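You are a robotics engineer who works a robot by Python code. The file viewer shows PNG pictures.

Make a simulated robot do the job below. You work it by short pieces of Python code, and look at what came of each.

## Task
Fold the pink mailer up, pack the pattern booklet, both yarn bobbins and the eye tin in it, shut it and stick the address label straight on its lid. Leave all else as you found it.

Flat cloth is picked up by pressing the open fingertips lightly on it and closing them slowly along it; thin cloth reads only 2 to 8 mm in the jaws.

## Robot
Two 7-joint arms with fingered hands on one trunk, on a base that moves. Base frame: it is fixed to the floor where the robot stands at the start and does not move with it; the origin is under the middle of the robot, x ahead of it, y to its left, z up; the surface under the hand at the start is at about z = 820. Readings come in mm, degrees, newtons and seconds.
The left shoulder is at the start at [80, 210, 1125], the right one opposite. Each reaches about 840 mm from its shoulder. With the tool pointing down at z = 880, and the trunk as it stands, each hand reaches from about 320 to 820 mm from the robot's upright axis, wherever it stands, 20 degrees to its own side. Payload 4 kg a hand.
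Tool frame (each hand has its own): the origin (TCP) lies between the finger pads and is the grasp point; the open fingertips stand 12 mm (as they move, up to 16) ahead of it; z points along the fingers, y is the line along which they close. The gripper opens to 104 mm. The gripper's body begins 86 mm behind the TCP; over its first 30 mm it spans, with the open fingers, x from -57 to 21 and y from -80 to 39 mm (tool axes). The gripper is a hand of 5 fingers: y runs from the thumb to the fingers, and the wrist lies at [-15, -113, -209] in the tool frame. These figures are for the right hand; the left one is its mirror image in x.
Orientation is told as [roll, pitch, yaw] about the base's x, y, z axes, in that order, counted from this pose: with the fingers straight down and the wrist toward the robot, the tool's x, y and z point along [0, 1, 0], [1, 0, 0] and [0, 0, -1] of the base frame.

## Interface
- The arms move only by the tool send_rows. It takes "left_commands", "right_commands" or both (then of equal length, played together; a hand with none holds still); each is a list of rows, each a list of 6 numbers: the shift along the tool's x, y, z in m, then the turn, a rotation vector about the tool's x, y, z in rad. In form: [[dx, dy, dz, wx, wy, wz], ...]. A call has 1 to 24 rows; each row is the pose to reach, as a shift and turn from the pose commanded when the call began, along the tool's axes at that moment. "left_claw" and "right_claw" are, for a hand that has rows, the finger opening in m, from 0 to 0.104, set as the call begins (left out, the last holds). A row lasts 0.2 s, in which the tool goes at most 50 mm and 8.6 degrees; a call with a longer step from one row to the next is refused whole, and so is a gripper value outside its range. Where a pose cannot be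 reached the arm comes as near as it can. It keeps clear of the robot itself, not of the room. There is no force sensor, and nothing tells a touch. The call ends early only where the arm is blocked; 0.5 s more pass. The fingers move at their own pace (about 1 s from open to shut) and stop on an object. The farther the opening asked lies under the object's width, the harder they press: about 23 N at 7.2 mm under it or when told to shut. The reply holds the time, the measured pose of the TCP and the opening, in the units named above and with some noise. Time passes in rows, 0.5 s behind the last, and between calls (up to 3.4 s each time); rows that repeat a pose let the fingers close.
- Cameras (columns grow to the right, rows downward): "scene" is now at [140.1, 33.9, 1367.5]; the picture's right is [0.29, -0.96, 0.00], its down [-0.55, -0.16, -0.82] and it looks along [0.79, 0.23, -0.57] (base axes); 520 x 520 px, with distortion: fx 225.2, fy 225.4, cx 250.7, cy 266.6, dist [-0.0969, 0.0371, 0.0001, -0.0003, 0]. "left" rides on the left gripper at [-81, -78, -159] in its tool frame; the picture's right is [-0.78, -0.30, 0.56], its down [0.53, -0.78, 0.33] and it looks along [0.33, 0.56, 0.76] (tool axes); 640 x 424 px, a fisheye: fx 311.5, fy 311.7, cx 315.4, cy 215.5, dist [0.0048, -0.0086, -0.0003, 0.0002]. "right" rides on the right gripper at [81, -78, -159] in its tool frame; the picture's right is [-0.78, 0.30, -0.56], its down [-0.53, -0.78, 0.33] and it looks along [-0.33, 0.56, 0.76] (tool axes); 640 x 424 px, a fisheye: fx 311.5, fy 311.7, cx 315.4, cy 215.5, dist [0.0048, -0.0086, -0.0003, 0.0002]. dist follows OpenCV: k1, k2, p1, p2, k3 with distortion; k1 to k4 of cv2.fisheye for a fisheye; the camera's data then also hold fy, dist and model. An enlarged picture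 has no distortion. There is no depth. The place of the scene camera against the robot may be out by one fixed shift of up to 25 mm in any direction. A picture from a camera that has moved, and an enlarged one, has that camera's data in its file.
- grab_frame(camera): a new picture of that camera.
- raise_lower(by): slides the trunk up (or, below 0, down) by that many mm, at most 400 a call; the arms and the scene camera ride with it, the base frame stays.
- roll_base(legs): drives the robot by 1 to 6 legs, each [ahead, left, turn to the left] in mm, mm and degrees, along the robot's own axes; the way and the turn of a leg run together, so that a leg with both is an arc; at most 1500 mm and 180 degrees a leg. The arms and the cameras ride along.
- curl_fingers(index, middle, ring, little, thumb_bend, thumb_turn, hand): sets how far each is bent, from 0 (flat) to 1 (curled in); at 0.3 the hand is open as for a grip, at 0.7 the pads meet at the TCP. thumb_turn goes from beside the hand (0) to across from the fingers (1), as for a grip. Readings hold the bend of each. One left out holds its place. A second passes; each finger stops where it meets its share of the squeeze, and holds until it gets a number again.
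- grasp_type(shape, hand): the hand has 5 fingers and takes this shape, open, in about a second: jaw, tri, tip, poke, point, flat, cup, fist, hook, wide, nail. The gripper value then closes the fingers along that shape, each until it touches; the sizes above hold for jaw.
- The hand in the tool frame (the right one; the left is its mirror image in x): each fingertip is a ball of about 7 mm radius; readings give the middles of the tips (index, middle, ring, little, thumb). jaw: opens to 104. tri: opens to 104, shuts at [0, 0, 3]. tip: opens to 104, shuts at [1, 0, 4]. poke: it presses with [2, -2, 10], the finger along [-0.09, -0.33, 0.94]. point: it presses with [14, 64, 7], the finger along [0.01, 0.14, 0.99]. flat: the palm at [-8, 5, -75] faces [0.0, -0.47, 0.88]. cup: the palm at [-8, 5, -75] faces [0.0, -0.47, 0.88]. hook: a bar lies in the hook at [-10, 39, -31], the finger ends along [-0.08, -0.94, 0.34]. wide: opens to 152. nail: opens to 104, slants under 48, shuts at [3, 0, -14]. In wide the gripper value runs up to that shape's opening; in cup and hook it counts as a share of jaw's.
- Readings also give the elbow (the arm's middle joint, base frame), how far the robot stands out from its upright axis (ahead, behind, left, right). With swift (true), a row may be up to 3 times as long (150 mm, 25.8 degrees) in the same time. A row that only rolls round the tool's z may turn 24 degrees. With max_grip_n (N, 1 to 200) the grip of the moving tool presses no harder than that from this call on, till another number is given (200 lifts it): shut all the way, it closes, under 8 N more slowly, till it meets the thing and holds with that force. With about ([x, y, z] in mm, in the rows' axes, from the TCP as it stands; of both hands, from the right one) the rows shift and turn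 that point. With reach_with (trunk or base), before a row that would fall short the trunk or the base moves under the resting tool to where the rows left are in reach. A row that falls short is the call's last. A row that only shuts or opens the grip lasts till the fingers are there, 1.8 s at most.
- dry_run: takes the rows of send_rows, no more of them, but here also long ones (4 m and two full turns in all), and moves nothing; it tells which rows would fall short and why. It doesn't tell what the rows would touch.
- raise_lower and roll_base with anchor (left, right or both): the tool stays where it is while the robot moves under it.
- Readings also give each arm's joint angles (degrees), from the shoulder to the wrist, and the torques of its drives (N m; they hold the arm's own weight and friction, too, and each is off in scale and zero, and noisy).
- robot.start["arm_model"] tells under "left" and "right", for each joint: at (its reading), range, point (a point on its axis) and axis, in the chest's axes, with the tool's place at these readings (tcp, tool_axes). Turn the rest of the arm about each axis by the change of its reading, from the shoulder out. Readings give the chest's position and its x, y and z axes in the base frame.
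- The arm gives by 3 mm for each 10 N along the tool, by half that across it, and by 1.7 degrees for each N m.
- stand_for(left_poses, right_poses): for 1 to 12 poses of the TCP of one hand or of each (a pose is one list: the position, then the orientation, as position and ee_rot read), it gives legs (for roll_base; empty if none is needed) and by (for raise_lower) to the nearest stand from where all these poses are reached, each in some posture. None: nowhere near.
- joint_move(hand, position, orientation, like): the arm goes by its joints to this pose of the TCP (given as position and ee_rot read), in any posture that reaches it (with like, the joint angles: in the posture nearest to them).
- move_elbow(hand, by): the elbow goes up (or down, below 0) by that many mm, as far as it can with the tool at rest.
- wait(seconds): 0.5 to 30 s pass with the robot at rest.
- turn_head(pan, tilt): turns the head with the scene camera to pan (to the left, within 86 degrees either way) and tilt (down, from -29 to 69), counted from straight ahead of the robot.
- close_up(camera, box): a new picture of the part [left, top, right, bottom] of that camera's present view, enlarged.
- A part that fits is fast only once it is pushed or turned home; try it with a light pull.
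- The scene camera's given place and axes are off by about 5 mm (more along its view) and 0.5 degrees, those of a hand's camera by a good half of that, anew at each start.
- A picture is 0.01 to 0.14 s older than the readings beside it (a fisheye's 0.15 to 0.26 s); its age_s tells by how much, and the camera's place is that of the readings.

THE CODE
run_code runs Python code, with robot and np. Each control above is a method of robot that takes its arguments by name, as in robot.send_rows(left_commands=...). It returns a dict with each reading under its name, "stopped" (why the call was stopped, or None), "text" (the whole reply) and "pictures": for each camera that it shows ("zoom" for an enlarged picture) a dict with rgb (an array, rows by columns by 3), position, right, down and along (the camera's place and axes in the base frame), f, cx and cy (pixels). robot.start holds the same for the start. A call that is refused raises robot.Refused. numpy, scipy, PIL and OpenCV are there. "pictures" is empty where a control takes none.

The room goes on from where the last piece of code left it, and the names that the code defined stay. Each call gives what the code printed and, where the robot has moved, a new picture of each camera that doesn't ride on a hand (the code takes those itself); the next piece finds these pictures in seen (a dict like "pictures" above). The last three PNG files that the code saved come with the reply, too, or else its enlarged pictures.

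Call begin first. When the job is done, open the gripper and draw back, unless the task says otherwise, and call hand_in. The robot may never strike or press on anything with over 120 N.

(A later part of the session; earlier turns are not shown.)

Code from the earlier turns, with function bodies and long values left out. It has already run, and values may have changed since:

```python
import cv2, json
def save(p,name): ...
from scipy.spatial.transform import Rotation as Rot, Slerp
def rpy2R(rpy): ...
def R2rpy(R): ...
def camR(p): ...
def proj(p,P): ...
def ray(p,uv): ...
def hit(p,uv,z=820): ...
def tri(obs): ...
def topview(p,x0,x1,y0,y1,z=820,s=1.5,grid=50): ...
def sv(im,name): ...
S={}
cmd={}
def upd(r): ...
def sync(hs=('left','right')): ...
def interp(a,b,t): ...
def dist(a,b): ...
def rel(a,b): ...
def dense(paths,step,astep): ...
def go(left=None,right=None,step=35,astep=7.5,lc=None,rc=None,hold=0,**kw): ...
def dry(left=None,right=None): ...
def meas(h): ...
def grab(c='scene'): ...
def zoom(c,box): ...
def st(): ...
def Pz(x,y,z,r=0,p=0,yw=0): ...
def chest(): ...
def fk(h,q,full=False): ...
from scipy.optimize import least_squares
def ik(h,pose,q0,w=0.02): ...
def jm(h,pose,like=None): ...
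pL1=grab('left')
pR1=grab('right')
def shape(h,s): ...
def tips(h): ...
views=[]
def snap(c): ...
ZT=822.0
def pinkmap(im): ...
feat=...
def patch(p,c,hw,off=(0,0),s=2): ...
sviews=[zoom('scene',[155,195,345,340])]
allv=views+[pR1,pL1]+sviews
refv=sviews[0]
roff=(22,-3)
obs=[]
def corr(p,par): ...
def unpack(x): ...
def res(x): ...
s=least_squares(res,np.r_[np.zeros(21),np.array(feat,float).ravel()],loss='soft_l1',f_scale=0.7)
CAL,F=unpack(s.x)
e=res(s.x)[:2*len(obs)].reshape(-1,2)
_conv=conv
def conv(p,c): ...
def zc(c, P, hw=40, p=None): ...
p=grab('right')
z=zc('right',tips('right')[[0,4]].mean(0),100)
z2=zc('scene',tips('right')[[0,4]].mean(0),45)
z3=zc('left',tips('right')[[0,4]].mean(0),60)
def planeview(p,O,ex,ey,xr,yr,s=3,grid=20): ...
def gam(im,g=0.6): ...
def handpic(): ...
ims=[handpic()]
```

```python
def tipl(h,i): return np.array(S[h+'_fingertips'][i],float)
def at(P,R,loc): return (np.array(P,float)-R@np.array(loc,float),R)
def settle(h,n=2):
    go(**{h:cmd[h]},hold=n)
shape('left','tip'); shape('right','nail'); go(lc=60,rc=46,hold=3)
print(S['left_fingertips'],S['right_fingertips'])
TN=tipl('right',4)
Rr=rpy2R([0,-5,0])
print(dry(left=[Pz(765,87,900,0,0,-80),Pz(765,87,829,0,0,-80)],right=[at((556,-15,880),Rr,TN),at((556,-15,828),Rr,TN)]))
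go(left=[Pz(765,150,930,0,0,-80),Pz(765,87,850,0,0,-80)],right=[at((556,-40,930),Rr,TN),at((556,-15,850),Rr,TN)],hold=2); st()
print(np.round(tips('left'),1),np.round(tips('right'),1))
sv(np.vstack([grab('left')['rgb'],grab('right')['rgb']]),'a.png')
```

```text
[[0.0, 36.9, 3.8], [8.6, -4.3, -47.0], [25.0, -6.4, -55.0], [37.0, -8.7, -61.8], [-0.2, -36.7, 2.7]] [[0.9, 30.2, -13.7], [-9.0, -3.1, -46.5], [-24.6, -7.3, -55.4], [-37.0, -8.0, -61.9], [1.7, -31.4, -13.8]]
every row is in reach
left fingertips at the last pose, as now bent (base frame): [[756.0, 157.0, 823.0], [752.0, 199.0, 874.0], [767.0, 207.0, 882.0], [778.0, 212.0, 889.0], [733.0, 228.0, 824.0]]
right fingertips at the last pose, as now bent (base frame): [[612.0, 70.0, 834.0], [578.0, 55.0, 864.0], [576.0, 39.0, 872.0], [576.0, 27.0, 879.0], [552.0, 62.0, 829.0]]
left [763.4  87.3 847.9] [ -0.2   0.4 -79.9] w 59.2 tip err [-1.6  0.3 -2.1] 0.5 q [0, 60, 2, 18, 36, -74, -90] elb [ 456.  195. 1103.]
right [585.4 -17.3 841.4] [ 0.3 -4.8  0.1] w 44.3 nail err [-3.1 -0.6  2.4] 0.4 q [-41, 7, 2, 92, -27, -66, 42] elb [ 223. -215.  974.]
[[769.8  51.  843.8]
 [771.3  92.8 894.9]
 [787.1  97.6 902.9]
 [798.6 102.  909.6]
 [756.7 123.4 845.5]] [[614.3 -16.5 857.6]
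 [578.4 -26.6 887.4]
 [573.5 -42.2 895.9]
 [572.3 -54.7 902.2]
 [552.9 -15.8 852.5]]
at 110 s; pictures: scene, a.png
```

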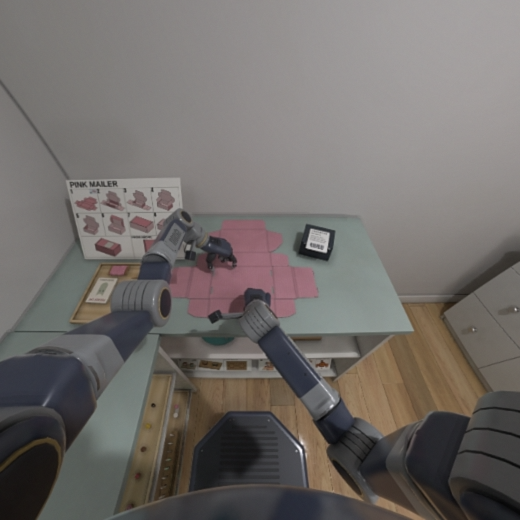

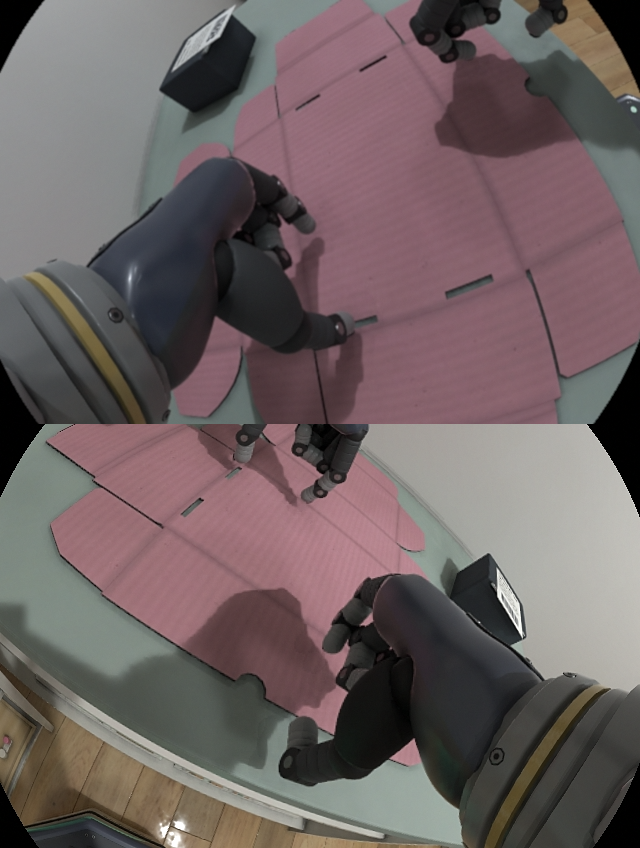

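```python
go(left=Pz(700,180,960,0,0,-70),right=Pz(560,-150,960,0,-5,10))
r=upd(robot.raise_lower(by=-40)); r=upd(robot.roll_base(legs=[[60,0,0]])); print(r['stopped'],S['robot x, y, heading']); upd(robot.wait(seconds=1)); sync(); st()
upd(robot.turn_head(pan=0,tilt=55))
def zw(pts,c='scene',pad=8):
    p=grab(c); uv=proj(p,np.array(pts,float)); a=uv.min(0)-pad; b=uv.max(0)+pad
    H,W=p['rgb'].shape[:2]
    return zoom(c,[max(a[0],0),max(a[1],0),min(b[0],W),min(b[1],H)])
pl=grab('left'); pr_=grab('right')
sv(np.hstack([topview(p,540,900,-180,210,z=ZT,s=2,grid=20) for p in (pl,pr_)]),'a.png')
```

```text
None [189.6, 13.0, 7.5]
left [758.6 179.3 918.3] [ -0.2   0.2 -70.1] w 59.2 tip err [0. 0. 0.] 0.0 q [10, 45, 4, 66, 35, -102, -72] elb [ 467.  228. 1008.]
right [ 619.5 -150.7  920.1] [ 0. -5. 10.] w 44.3 nail err [0. 0. 0.] 0.0 q [-26, 1, 16, 123, 0, -82, -1] elb [ 257. -227.  934.]
at 117 s; pictures: scene, a.png
```

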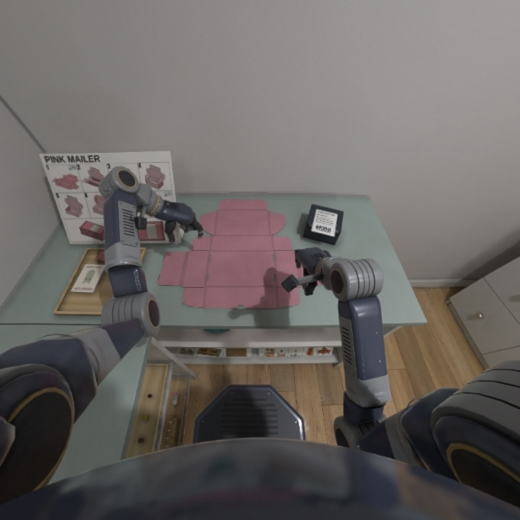

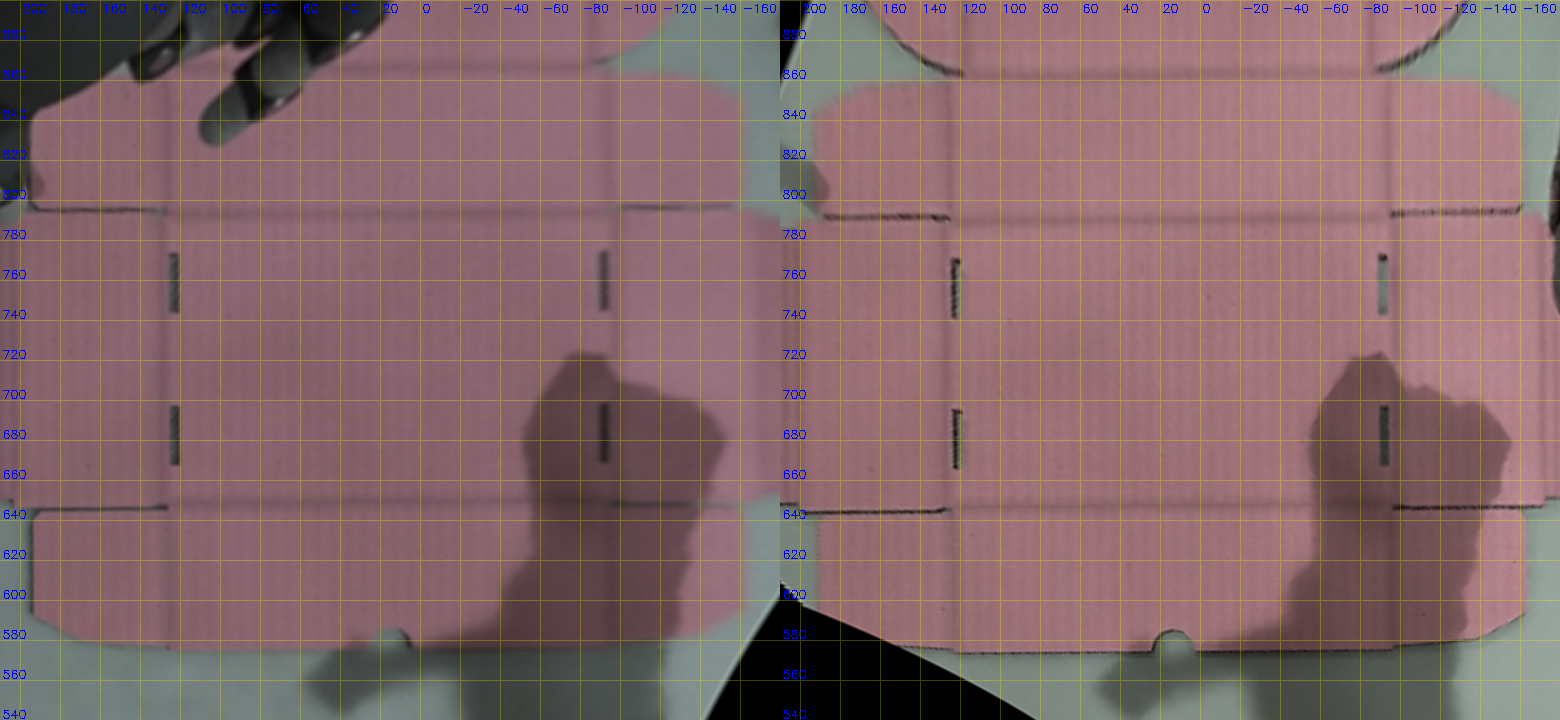

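```python
def err(h): return meas(h)[0]-cmd[h][0]
go(left=Pz(726,85,848,0,0,-88),right=at((556,-15,845),Rr,TN),step=25,hold=2); st()
for z in (836,832,829,827):
    go(left=Pz(726,85,z,0,0,-88),step=8,hold=1); print(z,np.round(err('left'),1),np.round(tips('left')[[0,4],2],1),S['left_joint torques'])
for z in (834,831,829,827,825):
    go(right=at((556,-15,z),Rr,TN),step=8,hold=1); print(z,np.round(err('right'),1),np.round(tips('right')[[0,4]],1).tolist(),S['right_joint torques'])
def two(name='a.png',P=None,hw=70):
    if P is None: sv(np.hstack([gam(grab('left')['rgb'],.8),gam(grab('right')['rgb'],.8)]),name)
    else:
        a=[zc(c,P,hw)['rgb'] for c in ('left','right')]; h=min(x.shape[0] for x in a); sv(gam(np.hstack([x[:h] for x in a]),.8),name)
two('a.png',tips('right')[4]+[10,0,0])
```

```text
left [728.1  87.4 849.2] [  0.1   0.  -88.1] w 59.2 tip err [2.1 2.4 1.2] 0.1 q [2, 39, -1, 61, 38, -96, -83] elb [448. 200. 990.]
right [590.9 -15.1 834.6] [ 0.3 -5.  -0. ] w 44.3 nail err [2.4 1.6 0.6] 0.3 q [-43, 1, -4, 105, -30, -76, 46] elb [ 262. -235.  933.]
836 [1.3 1.9 0.5] [832.7 833.8] [0.64, 12.82, 0.52, 5.63, 0.73, 0.19, 0.08]
832 [2.  0.2 2.7] [831.  831.9] [0.17, 12.39, 0.0, 3.94, 0.33, 0.21, 0.02]
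829 [ 2.3 -0.   5.6] [831.  831.9] [0.2, 10.19, -0.44, 2.29, -0.4, 0.52, -0.03]
827 [ 2.4 -0.3  7.6] [830.5 832. ] [0.12, 8.44, -0.76, 2.71, -0.42, 0.31, -0.03]
834 [ 0.6  0.8 -0.4] [[618.0, -15.1, 838.9], [556.6, -14.3, 833.6]] [-0.05, 7.23, 0.53, 4.1, -0.65, 0.48, -0.15]
831 [-0.6 -0.2  1.6] [[616.8, -16.1, 837.9], [555.4, -15.3, 832.6]] [-0.77, 6.58, 0.45, 4.23, -0.66, 0.39, -0.21]
829 [-0.2 -0.  -0.3] [[617.2, -15.9, 834.0], [555.8, -15.1, 828.7]] [-0.07, 7.22, 0.5, 4.43, -0.62, 0.39, -0.24]
827 [ 0.2 -0.2 -0.3] [[617.6, -16.1, 832.0], [556.2, -15.3, 826.7]] [-0.62, 7.69, 0.57, 4.0, -0.68, 0.33, -0.16]
825 [0.1 0.9 2.7] [[617.5, -14.9, 833.0], [557.0, -14.2, 829.0]] [-0.37, 5.83, 0.41, 3.32, -0.23, 0.18, -0.26]
at 127 s; pictures: scene, a.png
```

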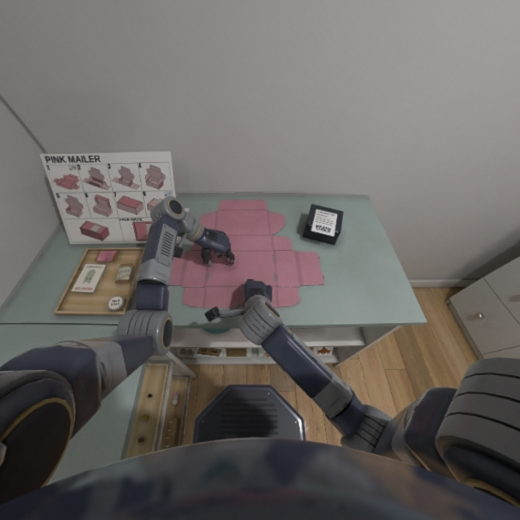

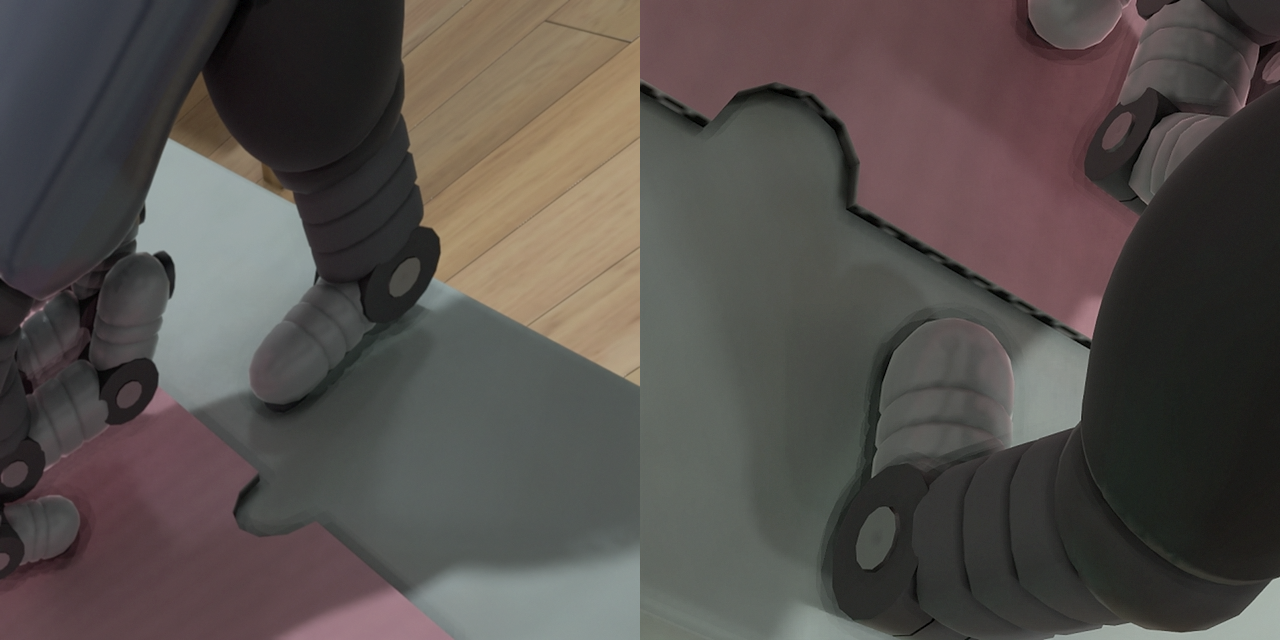

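```python
ims=[]
for x in (570,577,583):
    go(right=at((x,-15,825.5),Rr,TN),step=2.5); print(x,np.round(err('right'),1),np.round(tips('right')[[0,4]],1).tolist(),S['right_joint torques'],np.round(err('left'),1))
    ims.append(gam(zc('right',tips('right')[4]+[10,0,0],70)['rgb'],.8))
ims.append(gam(zc('left',tips('right')[4]+[10,0,0],70)['rgb'],.8))
sv(np.vstack([np.hstack(ims[:2]),np.hstack(ims[2:])]),'a.png')
```

```text
570 [-0.3  0.7  2. ] [[631.0, -15.1, 832.8], [569.4, -15.2, 829.1]] [0.04, 5.9, 1.14, 3.74, -0.73, 0.4, -0.26] [2.6 0.2 7.9]
577 [-2.  -0.3  2. ] [[636.4, -16.1, 832.6], [574.3, -16.2, 828.4]] [0.49, 7.99, 1.03, 3.39, -1.03, 0.98, -0.11] [3.  0.4 7.9]
583 [-1.8 -0.6  1.4] [[642.7, -16.4, 832.0], [582.0, -16.9, 828.4]] [0.44, 8.9, 1.33, 3.61, -1.09, 0.91, -0.13] [2.9 0.6 7.7]
at 130 s; pictures: scene, a.png
```

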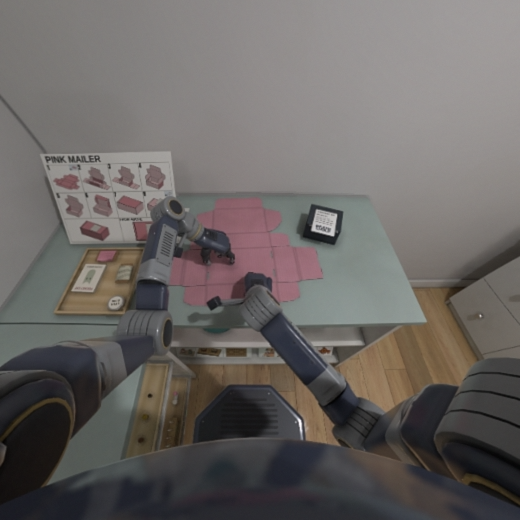

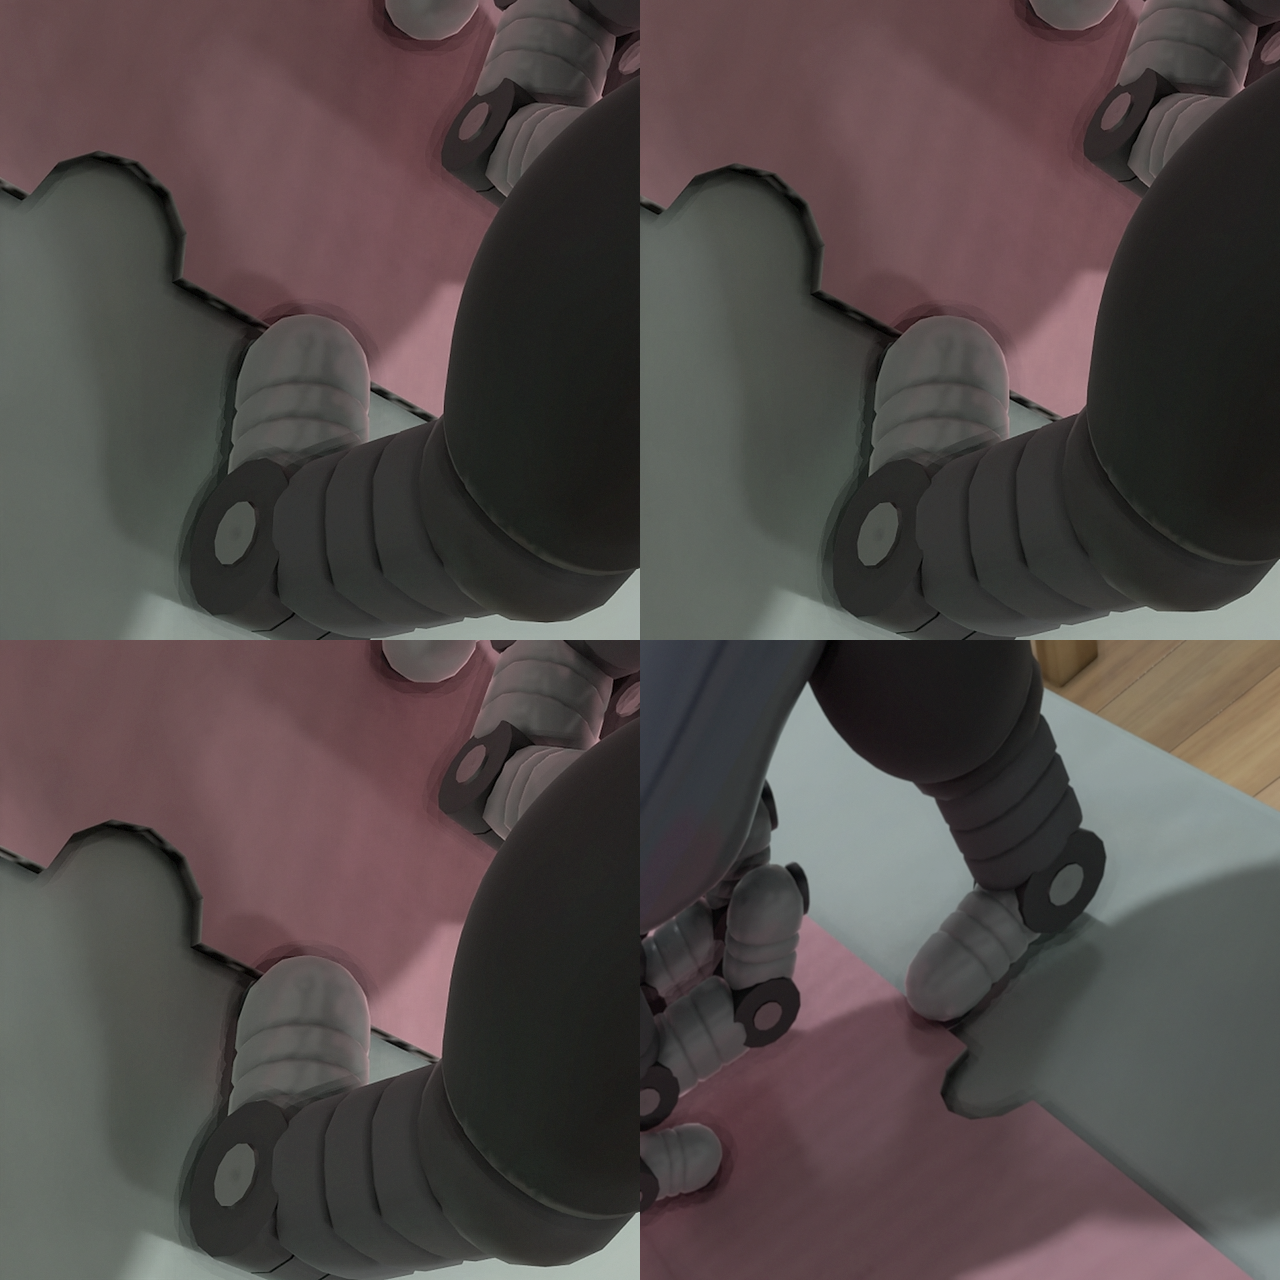

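```python
ims=[]
for x,z in ((584,830),(585,835),(586,841)):
    go(right=at((x,-15,z),Rr,TN),step=2); print(x,np.round(err('right'),1),np.round(tips('right')[[0,4]],1).tolist(),S['right_joint torques'],np.round(err('left'),1))
    ims.append(gam(zc('right',tips('right')[4]+[10,0,0],70)['rgb'],.8))
ims.append(gam(zc('left',tips('right')[4]+[10,0,0],70)['rgb'],.8))
sv(np.vstack([np.hstack(ims[:2]),np.hstack(ims[2:])]),'a.png')
```

```text
584 [-0.9 -0.4 -1.3] [[644.6, -16.2, 833.8], [584.3, -16.2, 828.5]] [-0.27, 10.5, 0.81, 4.72, -1.07, 1.14, -0.05] [3.3 0.5 7.7]
585 [-2.2 -0.3 -0.4] [[644.3, -16.1, 839.7], [584.0, -15.1, 835.8]] [0.13, 10.38, 1.17, 5.05, -1.15, 0.87, -0.11] [3.3 0.3 8.6]
586 [0.7 0.1 0.9] [[648.1, -15.8, 847.2], [587.5, -16.3, 843.2]] [-0.67, 8.52, 0.29, 4.42, -0.6, 0.39, -0.25] [3.4 0.3 8.6]
at 133 s; pictures: scene, a.png
```

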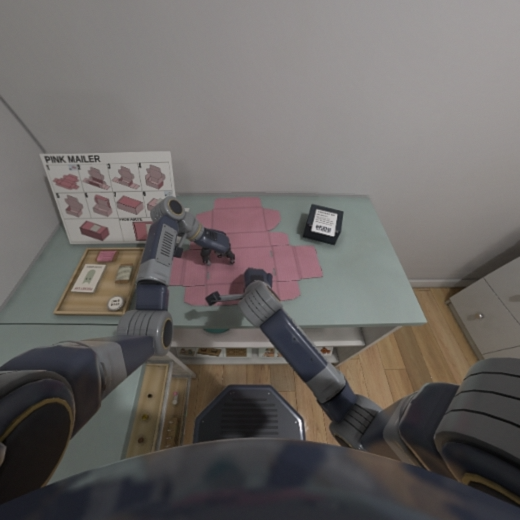

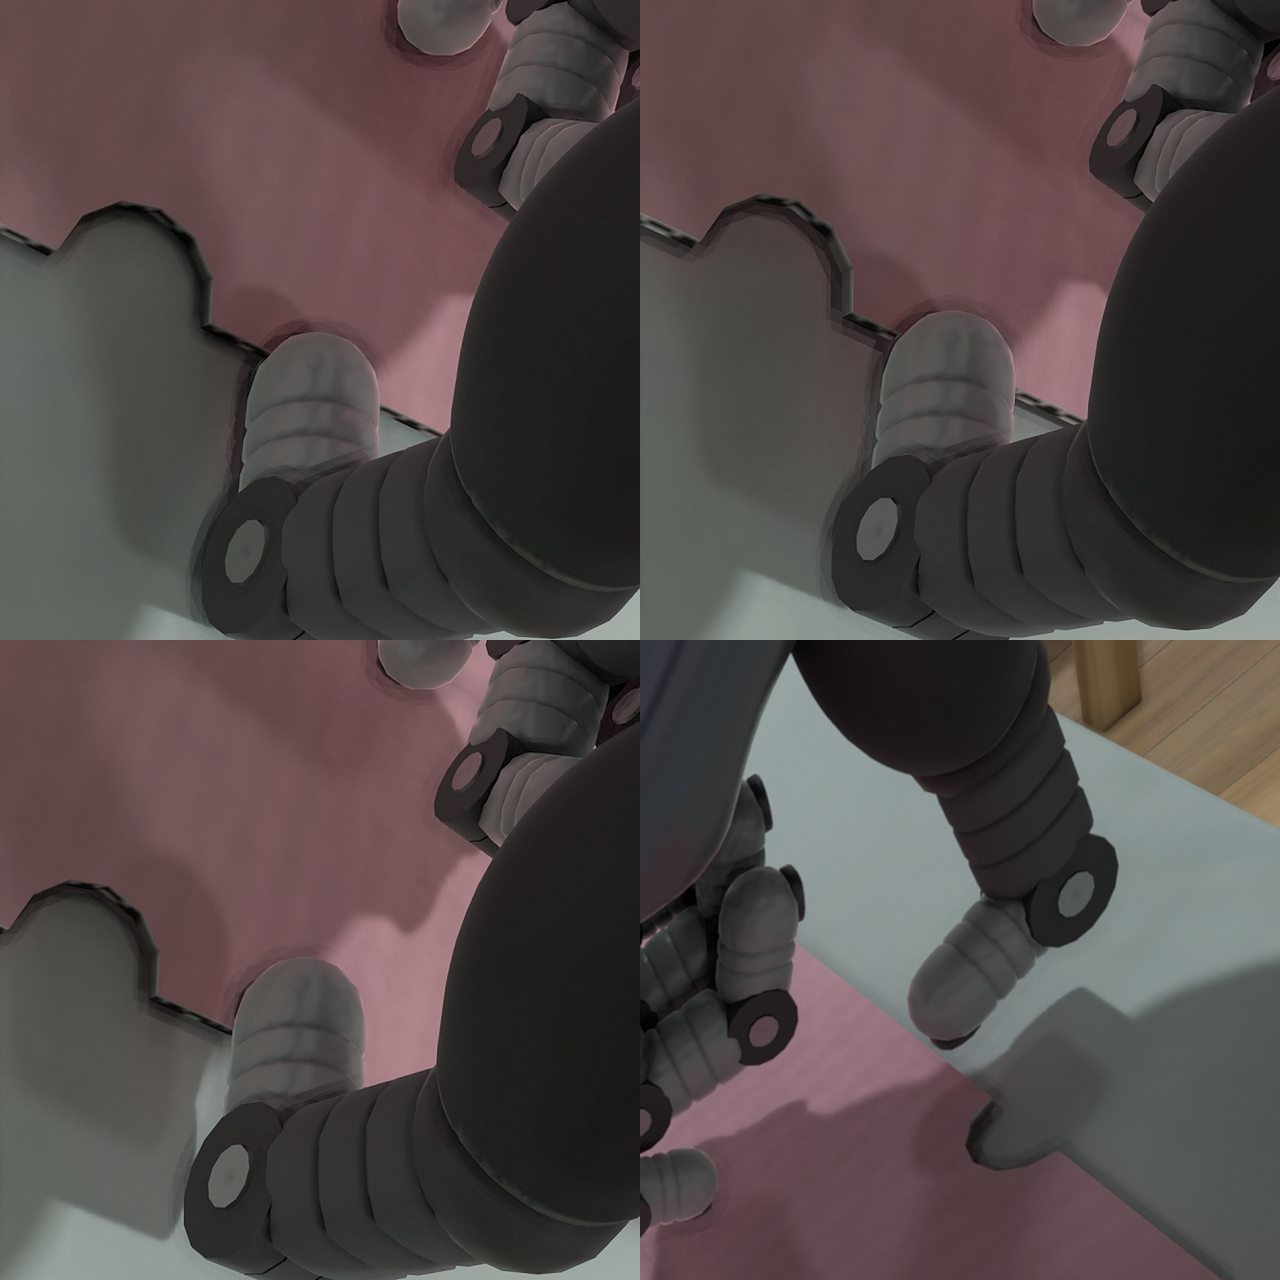

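```python
go(right=at((566,-15,845),Rr,TN),step=8,hold=1)
zl=zc('left',[582,8,824],50); zr=zc('right',[582,8,824],50)
sv(gam(np.hstack([zl['rgb'],zr['rgb']]),.8),'a.png')
sv(np.hstack([topview(p,560,620,-30,50,z=ZT,s=8,grid=10) for p in (zl,zr)]),'b.png')
pl=grab('left'); pr_=grab('right')
sv(np.hstack([topview(p,540,900,-180,210,z=ZT,s=2,grid=20) for p in (pl,pr_)]),'c.png')
```

```text
at 134 s; pictures: scene, a.png, b.png, c.png
```

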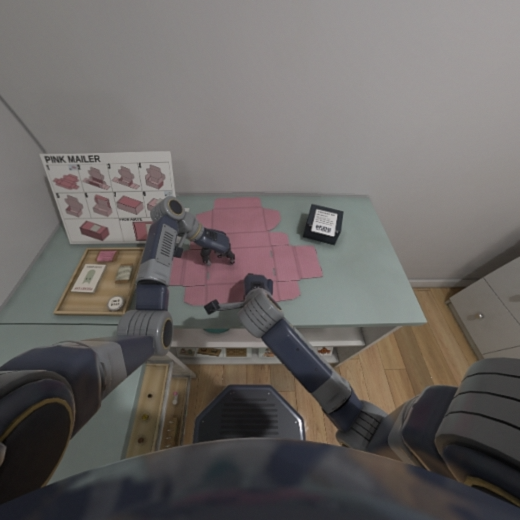

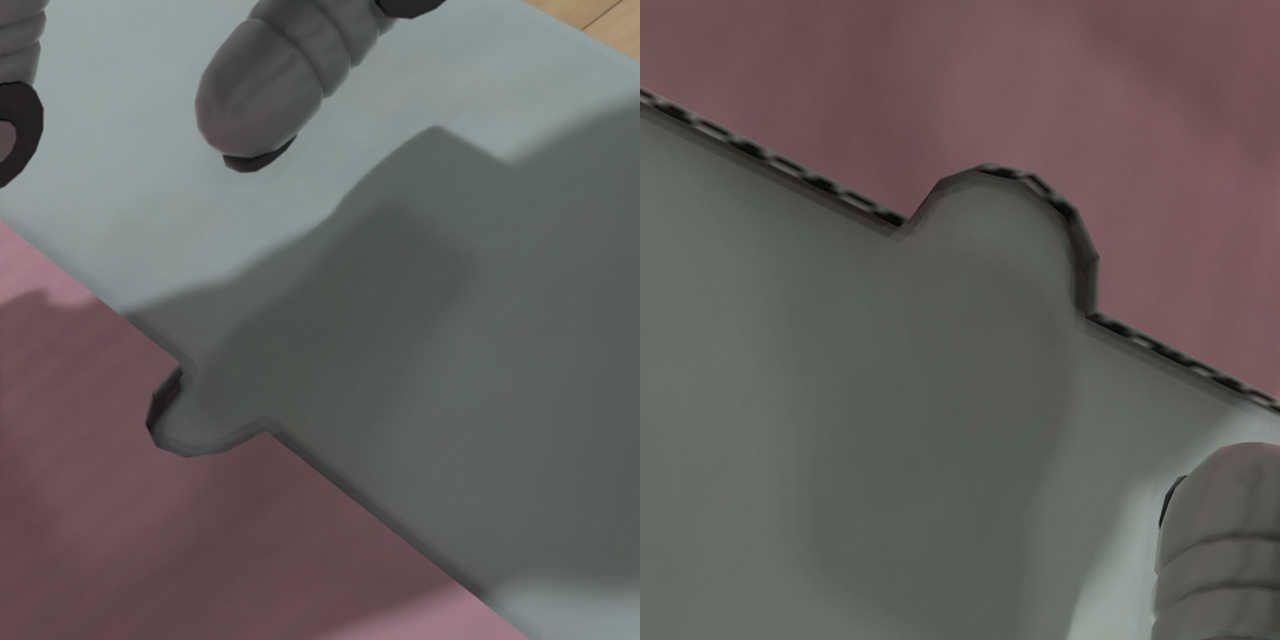

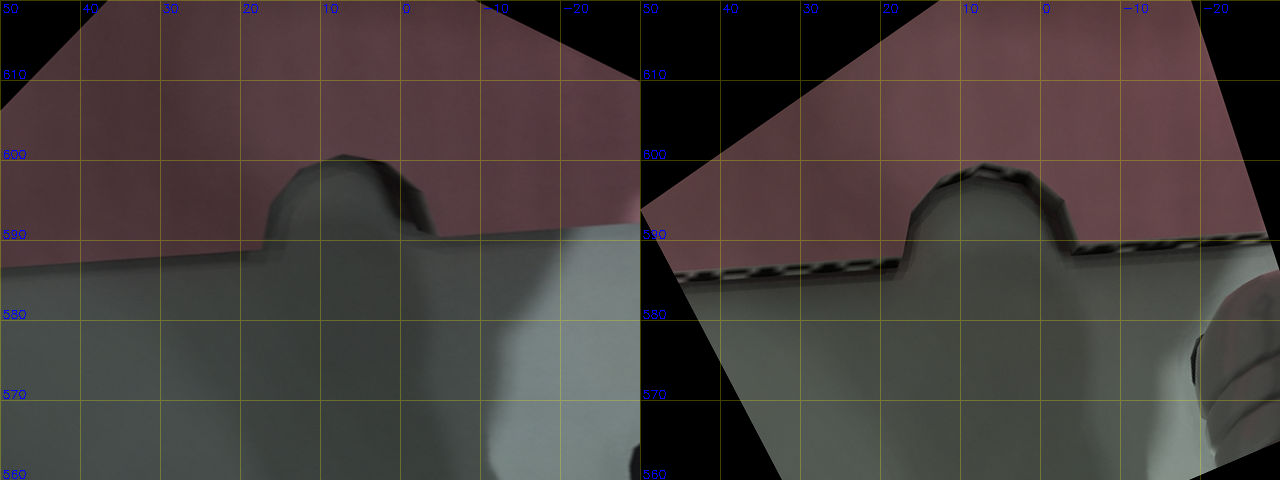

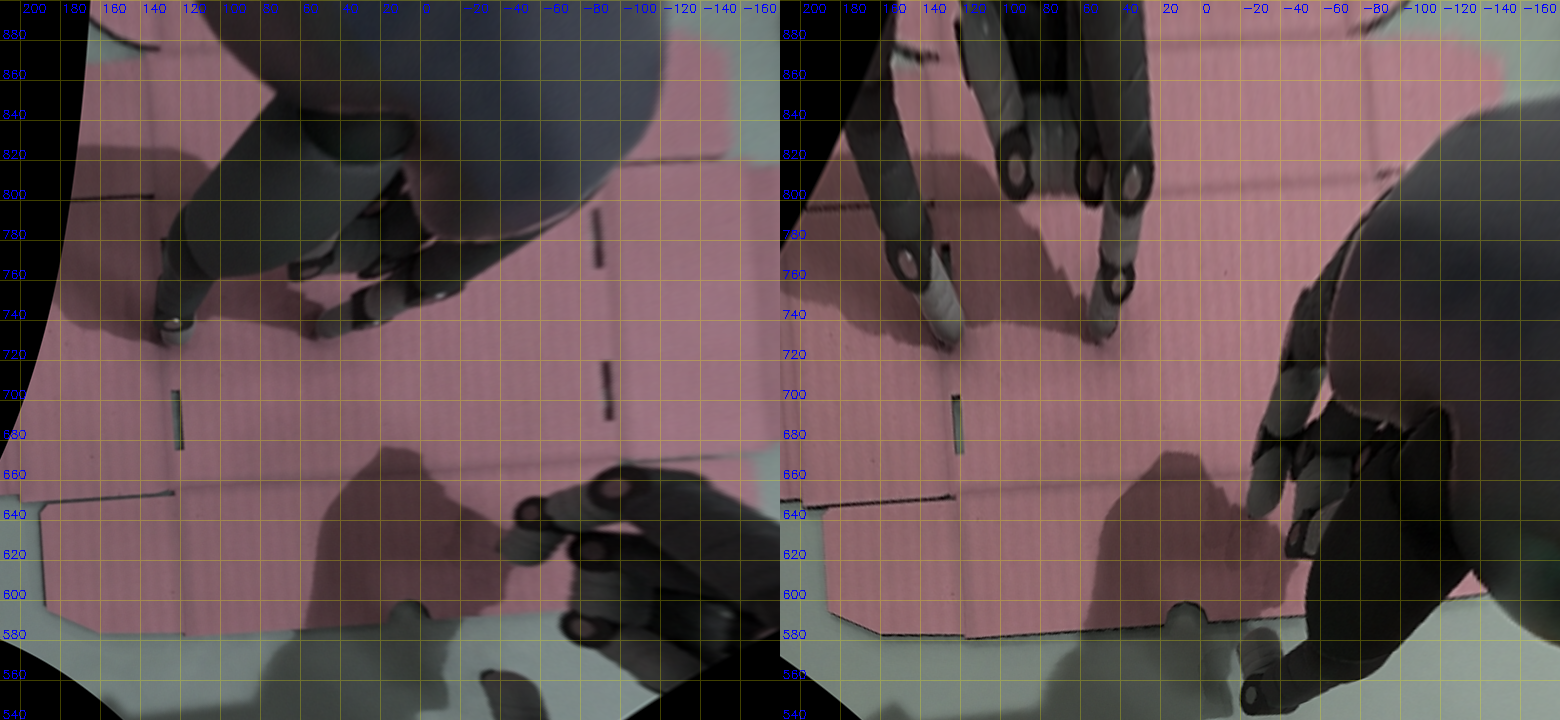

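```python
go(right=at((566,-60,900),Rr,TN)); shape('right','tip'); go(right=Pz(735,-58,880,0,0,88),rc=60)
go(right=Pz(735,-58,845,0,0,88),step=15,hold=1)
for z in (834,829,826):
    go(right=Pz(735,-58,z,0,0,88),step=8,hold=1); print(z,np.round(err('right'),1),np.round(tips('right')[[0,4],2],1),S['right_joint torques'])
def xf(pose,c,d,ang):
    Rz=Rot.from_euler('z',ang,degrees=True).as_matrix(); c=np.r_[c,0]
    return (Rz@(pose[0]-c)+c+np.r_[d,0], Rz@pose[1])
go(left=xf(cmd['left'],(735,16),(-40,-10),-3.7),right=xf(cmd['right'],(735,16),(-40,-10),-3.7),step=8); st()
pl=grab('left'); pr_=grab('right')
sv(np.hstack([topview(p,500,860,-200,190,z=ZT,s=2,grid=20) for p in (pl,pr_)]),'c.png')
```

```text
834 [ 0.8 -1.5  1.1] [831.1 831.3] [-0.96, 15.6, 0.76, 4.36, 1.06, -0.01, -0.1]
829 [-0.2 -0.2  5.1] [830.6 830.9] [-0.71, 12.75, 0.04, 2.5, 0.33, 0.06, -0.31]
826 [ 0.1 -0.4  8. ] [830.2 830.8] [-1.0, 10.08, -0.37, 1.02, -0.2, 0.31, -0.4]
left [694.3  76.4 834.3] [  0.7  -0.3 -91.1] w 57.5 tip err [3.8 1.  7.3] 1.0 q [1, 33, -2, 68, 39, -98, -84] elb [417. 196. 970.]
right [695.5 -65.5 834. ] [-0.8 -0.2 84.3] w 55.2 tip err [5.3 2.3 8. ] 0.8 q [-11, 31, 8, 70, 33, -93, -77] elb [ 405. -199.  966.]
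at 144 s; pictures: scene, c.png
```

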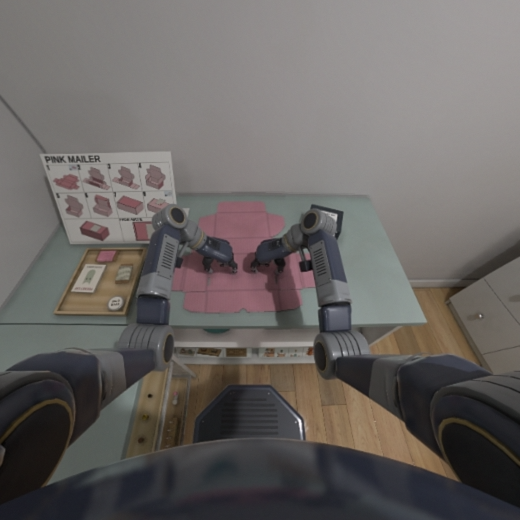

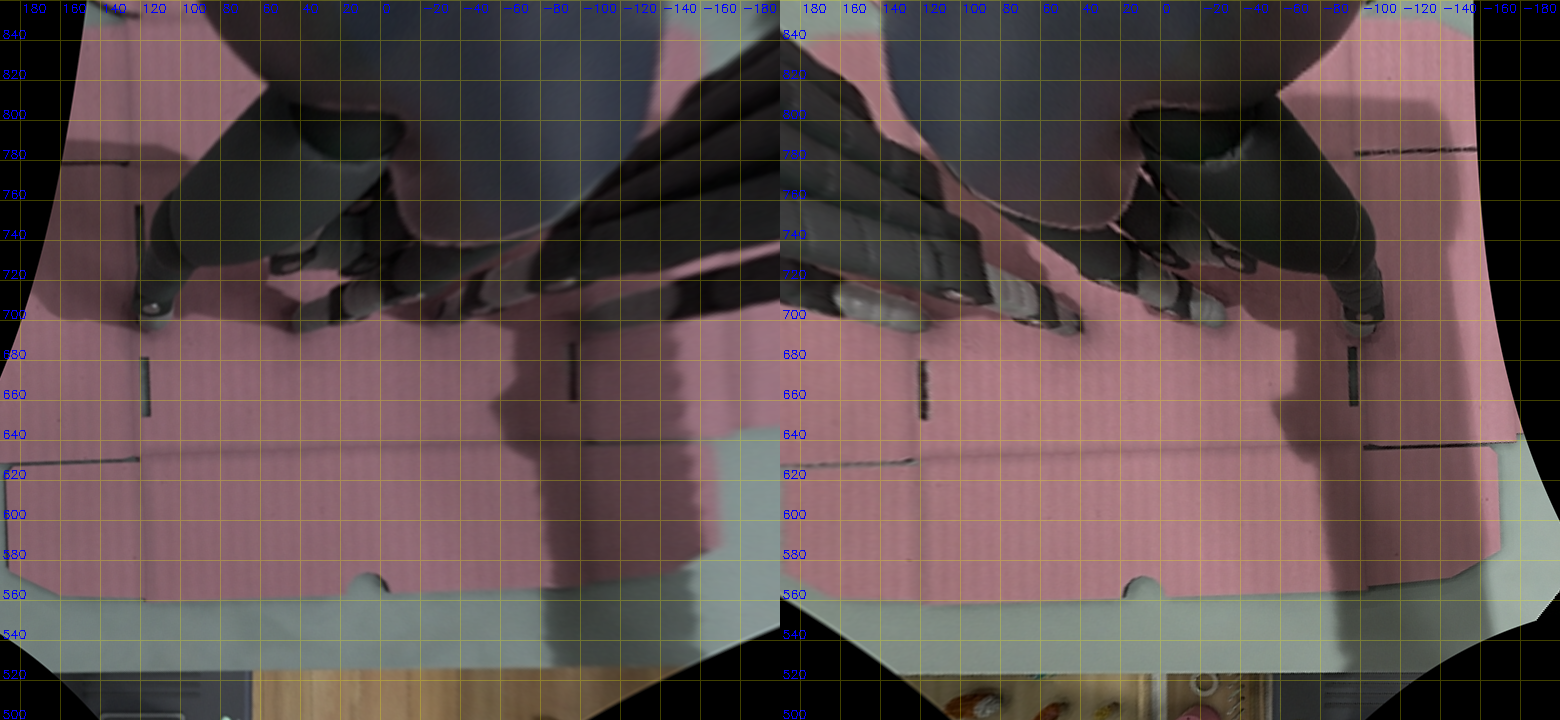

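```python
def up(pose,dz=0,dx=0,dy=0): return (pose[0]+np.array([dx,dy,dz],float),pose[1])
go(left=xf(cmd['left'],(706,11),(-94,-26),-2.0),right=xf(cmd['right'],(706,11),(-94,-26),-2.0),step=10); st()
go(left=up(meas('left'),-2),right=up(meas('right'),-2),step=10)
go(left=up(cmd['left'],60),right=up(cmd['right'],60),step=20)
go(left=up(cmd['left'],40,80,120),right=up(cmd['right'],40,80,-120))
r=upd(robot.roll_base(legs=[[-90,0,0]])); print(r['stopped'],S['robot x, y, heading']); upd(robot.wait(seconds=1)); sync(); st()
upd(robot.turn_head(pan=0,tilt=52))
pl=grab('left'); pr_=grab('right')
sv(np.hstack([topview(p,440,800,-210,180,z=ZT,s=2,grid=20) for p in (pl,pr_)]),'c.png')
```

```text
left [605.1  50.5 833.8] [  0.9  -0.2 -93.2] w 57.5 tip err [6.4 0.5 6.8] 1.0 q [-2, 17, -4, 89, 39, -100, -79] elb [342. 194. 939.]
right [596.6 -92.2 835.2] [-0.7 -0.3 82.2] w 56.7 tip err [3.1 1.  9.2] 0.8 q [-11, 12, 9, 95, 35, -97, -73] elb [ 310. -213.  937.]
None [103.2, 0.7, 7.8]
left [596.3 171.2 932.2] [  1.   -0.3 -93.2] w 60.3 tip err [0. 0. 0.] 0.0 q [18, 41, -10, 76, 49, -115, -82] elb [353. 255. 994.]
right [ 585.1 -213.1  933.9] [-0.7 -0.2 82.3] w 60.6 tip err [0. 0. 0.] 0.0 q [15, 36, -1, 83, 43, -116, -77] elb [ 334. -267.  980.]
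at 154 s; pictures: scene, c.png
```

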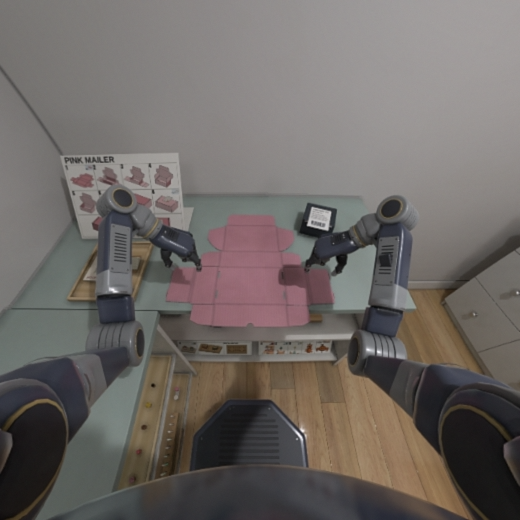

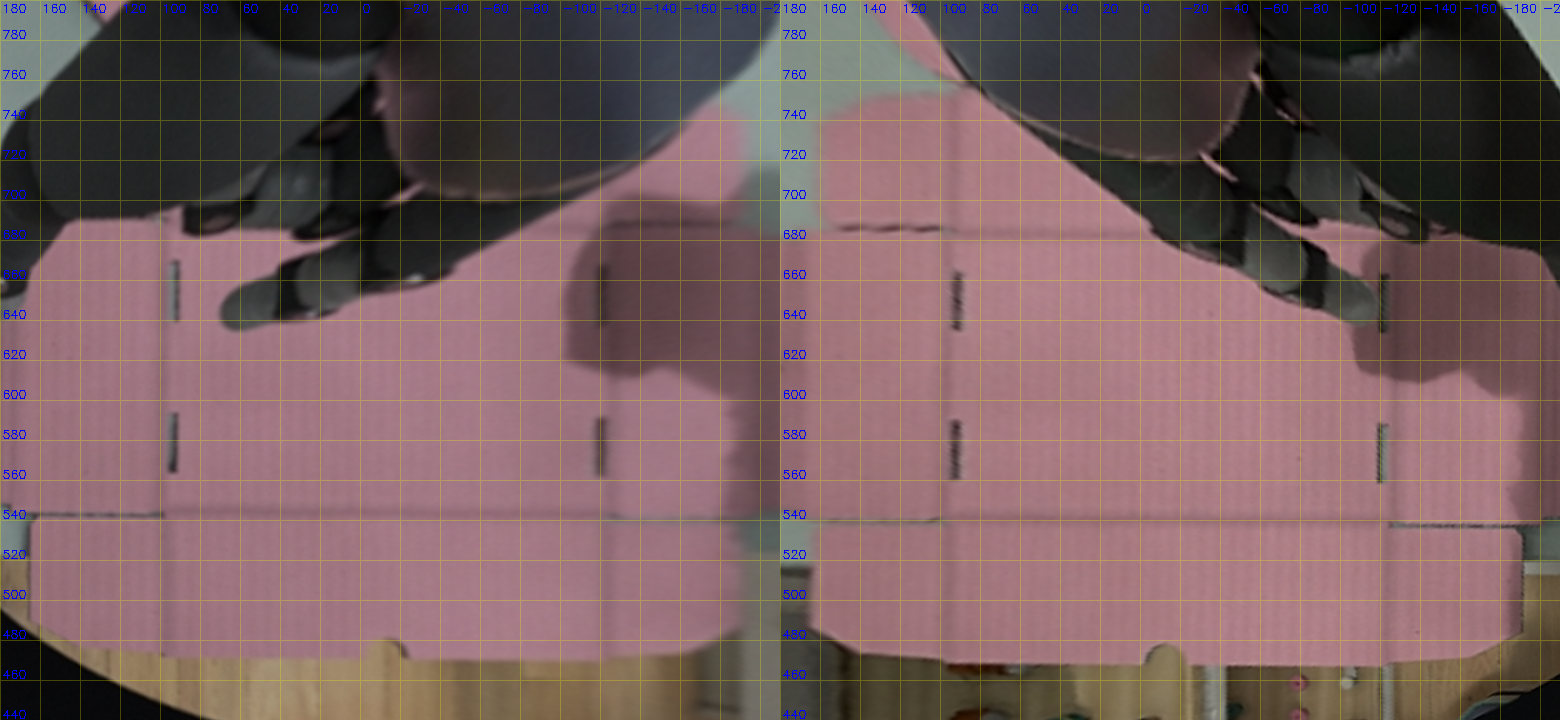

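```python
B=dict(x=613.,y=-14.,z=821.,yaw=-0.5,roll=0.,pitch=0.,F=0.,Bk=0.,eFL=0.,eFR=0.,eBL=0.,eBR=0.,sL=0.,sR=0.,aL=0.,aR=0.,bL=0.,bR=0.,lid=0.,dL=0.,dR=0.,tuck=0.)
def H4(R=np.eye(3),t=(0,0,0)):
    M=np.eye(4); M[:3,:3]=R; M[:3,3]=t; return M
def Rx(a): return Rot.from_euler('x',a,degrees=True).as_matrix()
def Ry(a): return Rot.from_euler('y',a,degrees=True).as_matrix()
def Rz(a): return Rot.from_euler('z',a,degrees=True).as_matrix()
def child(M,o,dirang,ang):
    # child frame: x outward from the hinge, y along the hinge, z inner face
    return M@H4(Rz(dirang),(o[0],o[1],0))@H4(Ry(-ang))
def frames(b=None):
    b=b or B; M={}
    M['base']=H4(Rot.from_euler('xyz',[b['roll'],b['pitch'],b['yaw']],degrees=True).as_matrix(),(b['x'],b['y'],b['z']))
    M['F']=child(M['base'],(-71.3,0),180,b['F']); M['Bk']=child(M['base'],(71.3,0),0,b['Bk'])
    M['eFL']=child(M['F'],(0,-110.3),-90,b['eFL']); M['eFR']=child(M['F'],(0,110.3),90,b['eFR'])
    M['eBL']=child(M['Bk'],(0,110.3),90,b['eBL']); M['eBR']=child(M['Bk'],(0,-110.3),-90,b['eBR'])
    for s_,sg in (('L',1),('R',-1)):
        M['s'+s_]=child(M['base'],(0,113.5*sg),90*sg,b['s'+s_]); M['a'+s_]=child(M['s'+s_],(73.5,0),0,b['a'+s_]); M['b'+s_]=child(M['a'+s_],(7,0),0,b['b'+s_])
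    M['lid']=child(M['Bk'],(73.5,0),0,b['lid']); M['tuck']=child(M['lid'],(139,0),0,b['tuck'])
    M['dL']=child(M['lid'],(0,102.5),90,b['dL']); M['dR']=child(M['lid'],(0,-102.5),-90,b['dR'])
    return M
def mir(p): return [(x,-y) for x,y in p]
ear=[(0,3),(68,3),(68,55),(43,69),(0,71)]
dust=[(0,1),(14,5),(30,15),(48,35),(64,60),(64,109),(0,132)]
POLY={'base':[(-71.3,-113.5),(71.3,-113.5),(71.3,113.5),(-71.3,113.5)],'F':[(0,-110.3),(73,-110.3),(73,-11),(65,-7),(62,0),(65,7),(73,11),(73,110.3),(0,110.3)],'Bk':[(0,-110.3),(73.5,-110.3),(73.5,110.3),(0,110.3)],
 'eFL':ear,'eFR':mir(ear),'eBL':mir(ear),'eBR':ear,'lid':[(0,-102.5),(139,-102.5),(139,102.5),(0,102.5)],'tuck':[(0,-97.5),(52,-97.5),(63,-93),(67,-82),(67,82),(63,93),(52,97.5),(0,97.5)],'dL':mir(dust),'dR':dust}
for s_ in 'LR':
    POLY['s'+s_]=[(0,-73),(73.5,-73),(73.5,73),(0,73)]; POLY['a'+s_]=[(0,-69),(7,-69),(7,69),(0,69)]
    POLY['b'+s_]=[(0,-69),(70,-66.5),(70,-53),(73.5,-51),(73.5,-25),(70,-23),(70,23),(73.5,25),(73.5,51),(70,53),(70,66.5),(0,69)]
def W(k,p,b=None):
    p=np.array(p,float); 
    if p.shape[-1]==2: p=np.concatenate([p,np.zeros(p.shape[:-1]+(1,))],-1)
    M=frames(b)[k]; return p@M[:3,:3].T+M[:3,3]
SLOTS=[[(sx*23,sy*105),(sx*53,sy*105),(sx*53,sy*109.5),(sx*23,sy*109.5)] for sx in(1,-1) for sy in (1,-1)]
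def overlay(p,b=None,keys=None,g=0.8,sc=1):
    im=gam(p['rgb'],g).copy()
    if sc!=1: im=cv2.resize(im,None,fx=sc,fy=sc,interpolation=cv2.INTER_CUBIC)
    ov=im.copy()
    L=[(k,POLY[k]) for k in (keys or POLY)]+[('base',s_) for s_ in SLOTS]
    for k,pl in L:
        P=W(k,pl,b); P=np.vstack([P,P[:1]])
        PP=np.concatenate([np.linspace(P[i],P[i+1],8) for i in range(len(P)-1)])
        if ((PP-p['position'])@p['along']).min()<10: continue
        uv=(proj(p,PP)+0.5)*sc-0.5
        cv2.polylines(ov,[np.round(np.clip(uv,-5000,5000)*16).astype(np.int32)],False,(0,255,255),1,cv2.LINE_AA,4)
    return cv2.addWeighted(im,0.5,ov,0.5,0)
def allpts(keys=None): return np.vstack([W(k,POLY[k]) for k in (keys or POLY)])
def big(c,keys=None,pad=10): return zw(allpts(keys),c,pad)
sv(overlay(big('scene')),'a.png')
shape('right','nail'); go(rc=46,hold=2); TN=tipl('right',4); print(TN)
def arcF(th,r=62,yy=-35,pit=None):
    b=dict(B); b['F']=th
    P=W('F',(r,-(yy-B['y']),-8),b)
    pit=np.interp(th,[0,60,120],[-25,-15,0]) if pit is None else pit
    return at(P,rpy2R([0,pit,15]),TN)
print(dry(right=[up(arcF(0),80,-35),up(arcF(0),-6,-35)]+[arcF(t) for t in (0,30,60,90,120)]))
```

```text
[  1.4 -30.8 -15.3]
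every row is in reach
right fingertips at the last pose, as now bent (base frame): [[621.0, 68.0, 877.0], [595.0, 46.0, 910.0], [597.0, 29.0, 918.0], [601.0, 19.0, 925.0], [565.0, 44.0, 878.0]]
at 158 s; pictures: scene, a.png
```

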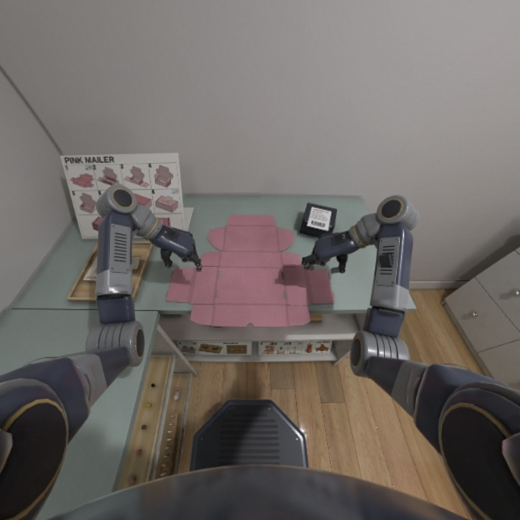

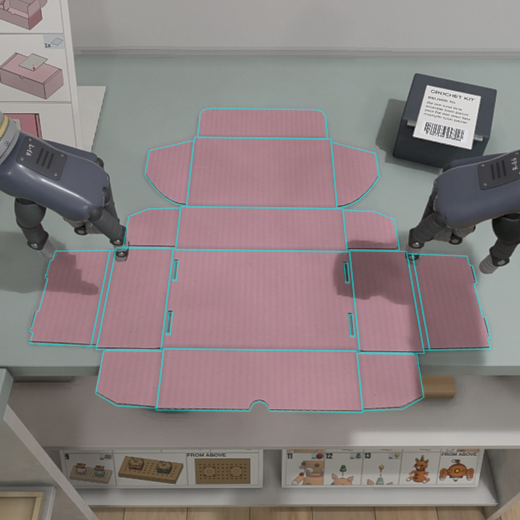

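```python
def press(h,x,y,yaw,depth=7,zs=822,appr=True):
    # tip shape: lowest point ~ 12 below the TCP
    if appr: go(**{h:Pz(x,y,zs+30,0,0,yaw)},step=25)
    go(**{h:Pz(x,y,zs+12-depth,0,0,yaw)},step=8,hold=1); print('press',h,np.round(err(h),1))
go(left=Pz(614,100,900,0,0,-88),right=up(arcF(0),90,-35,-40))
press('left',614,48,-88)
go(right=[up(arcF(0),40,-30),up(arcF(0),-3,-28),up(arcF(0),-3)],step=15,hold=1); st(); print(np.round(tips('right')[[0,4]],1))
two('a.png',tips('right')[4]+[10,0,0],110)
```

```text
press left [ 1.7 -0.6  8.7]
left [614.7  48.4 834. ] [  0.1  -0.2 -88. ] w 60.1 tip err [0.7 0.4 7. ] 0.2 q [6, 35, -18, 65, 46, -90, -75] elb [335. 217. 978.]
right [512.8 -26.2 811.1] [  0.2 -24.8  15.1] w 45.7 nail err [-0.3  0.1  1.9] 0.3 q [20, -24, -42, 102, -27, -23, 13] elb [  49. -189.  967.]
[[533.7 -20.  836.3]
 [479.3 -33.9 812.1]]
at 165 s; pictures: scene, a.png
```

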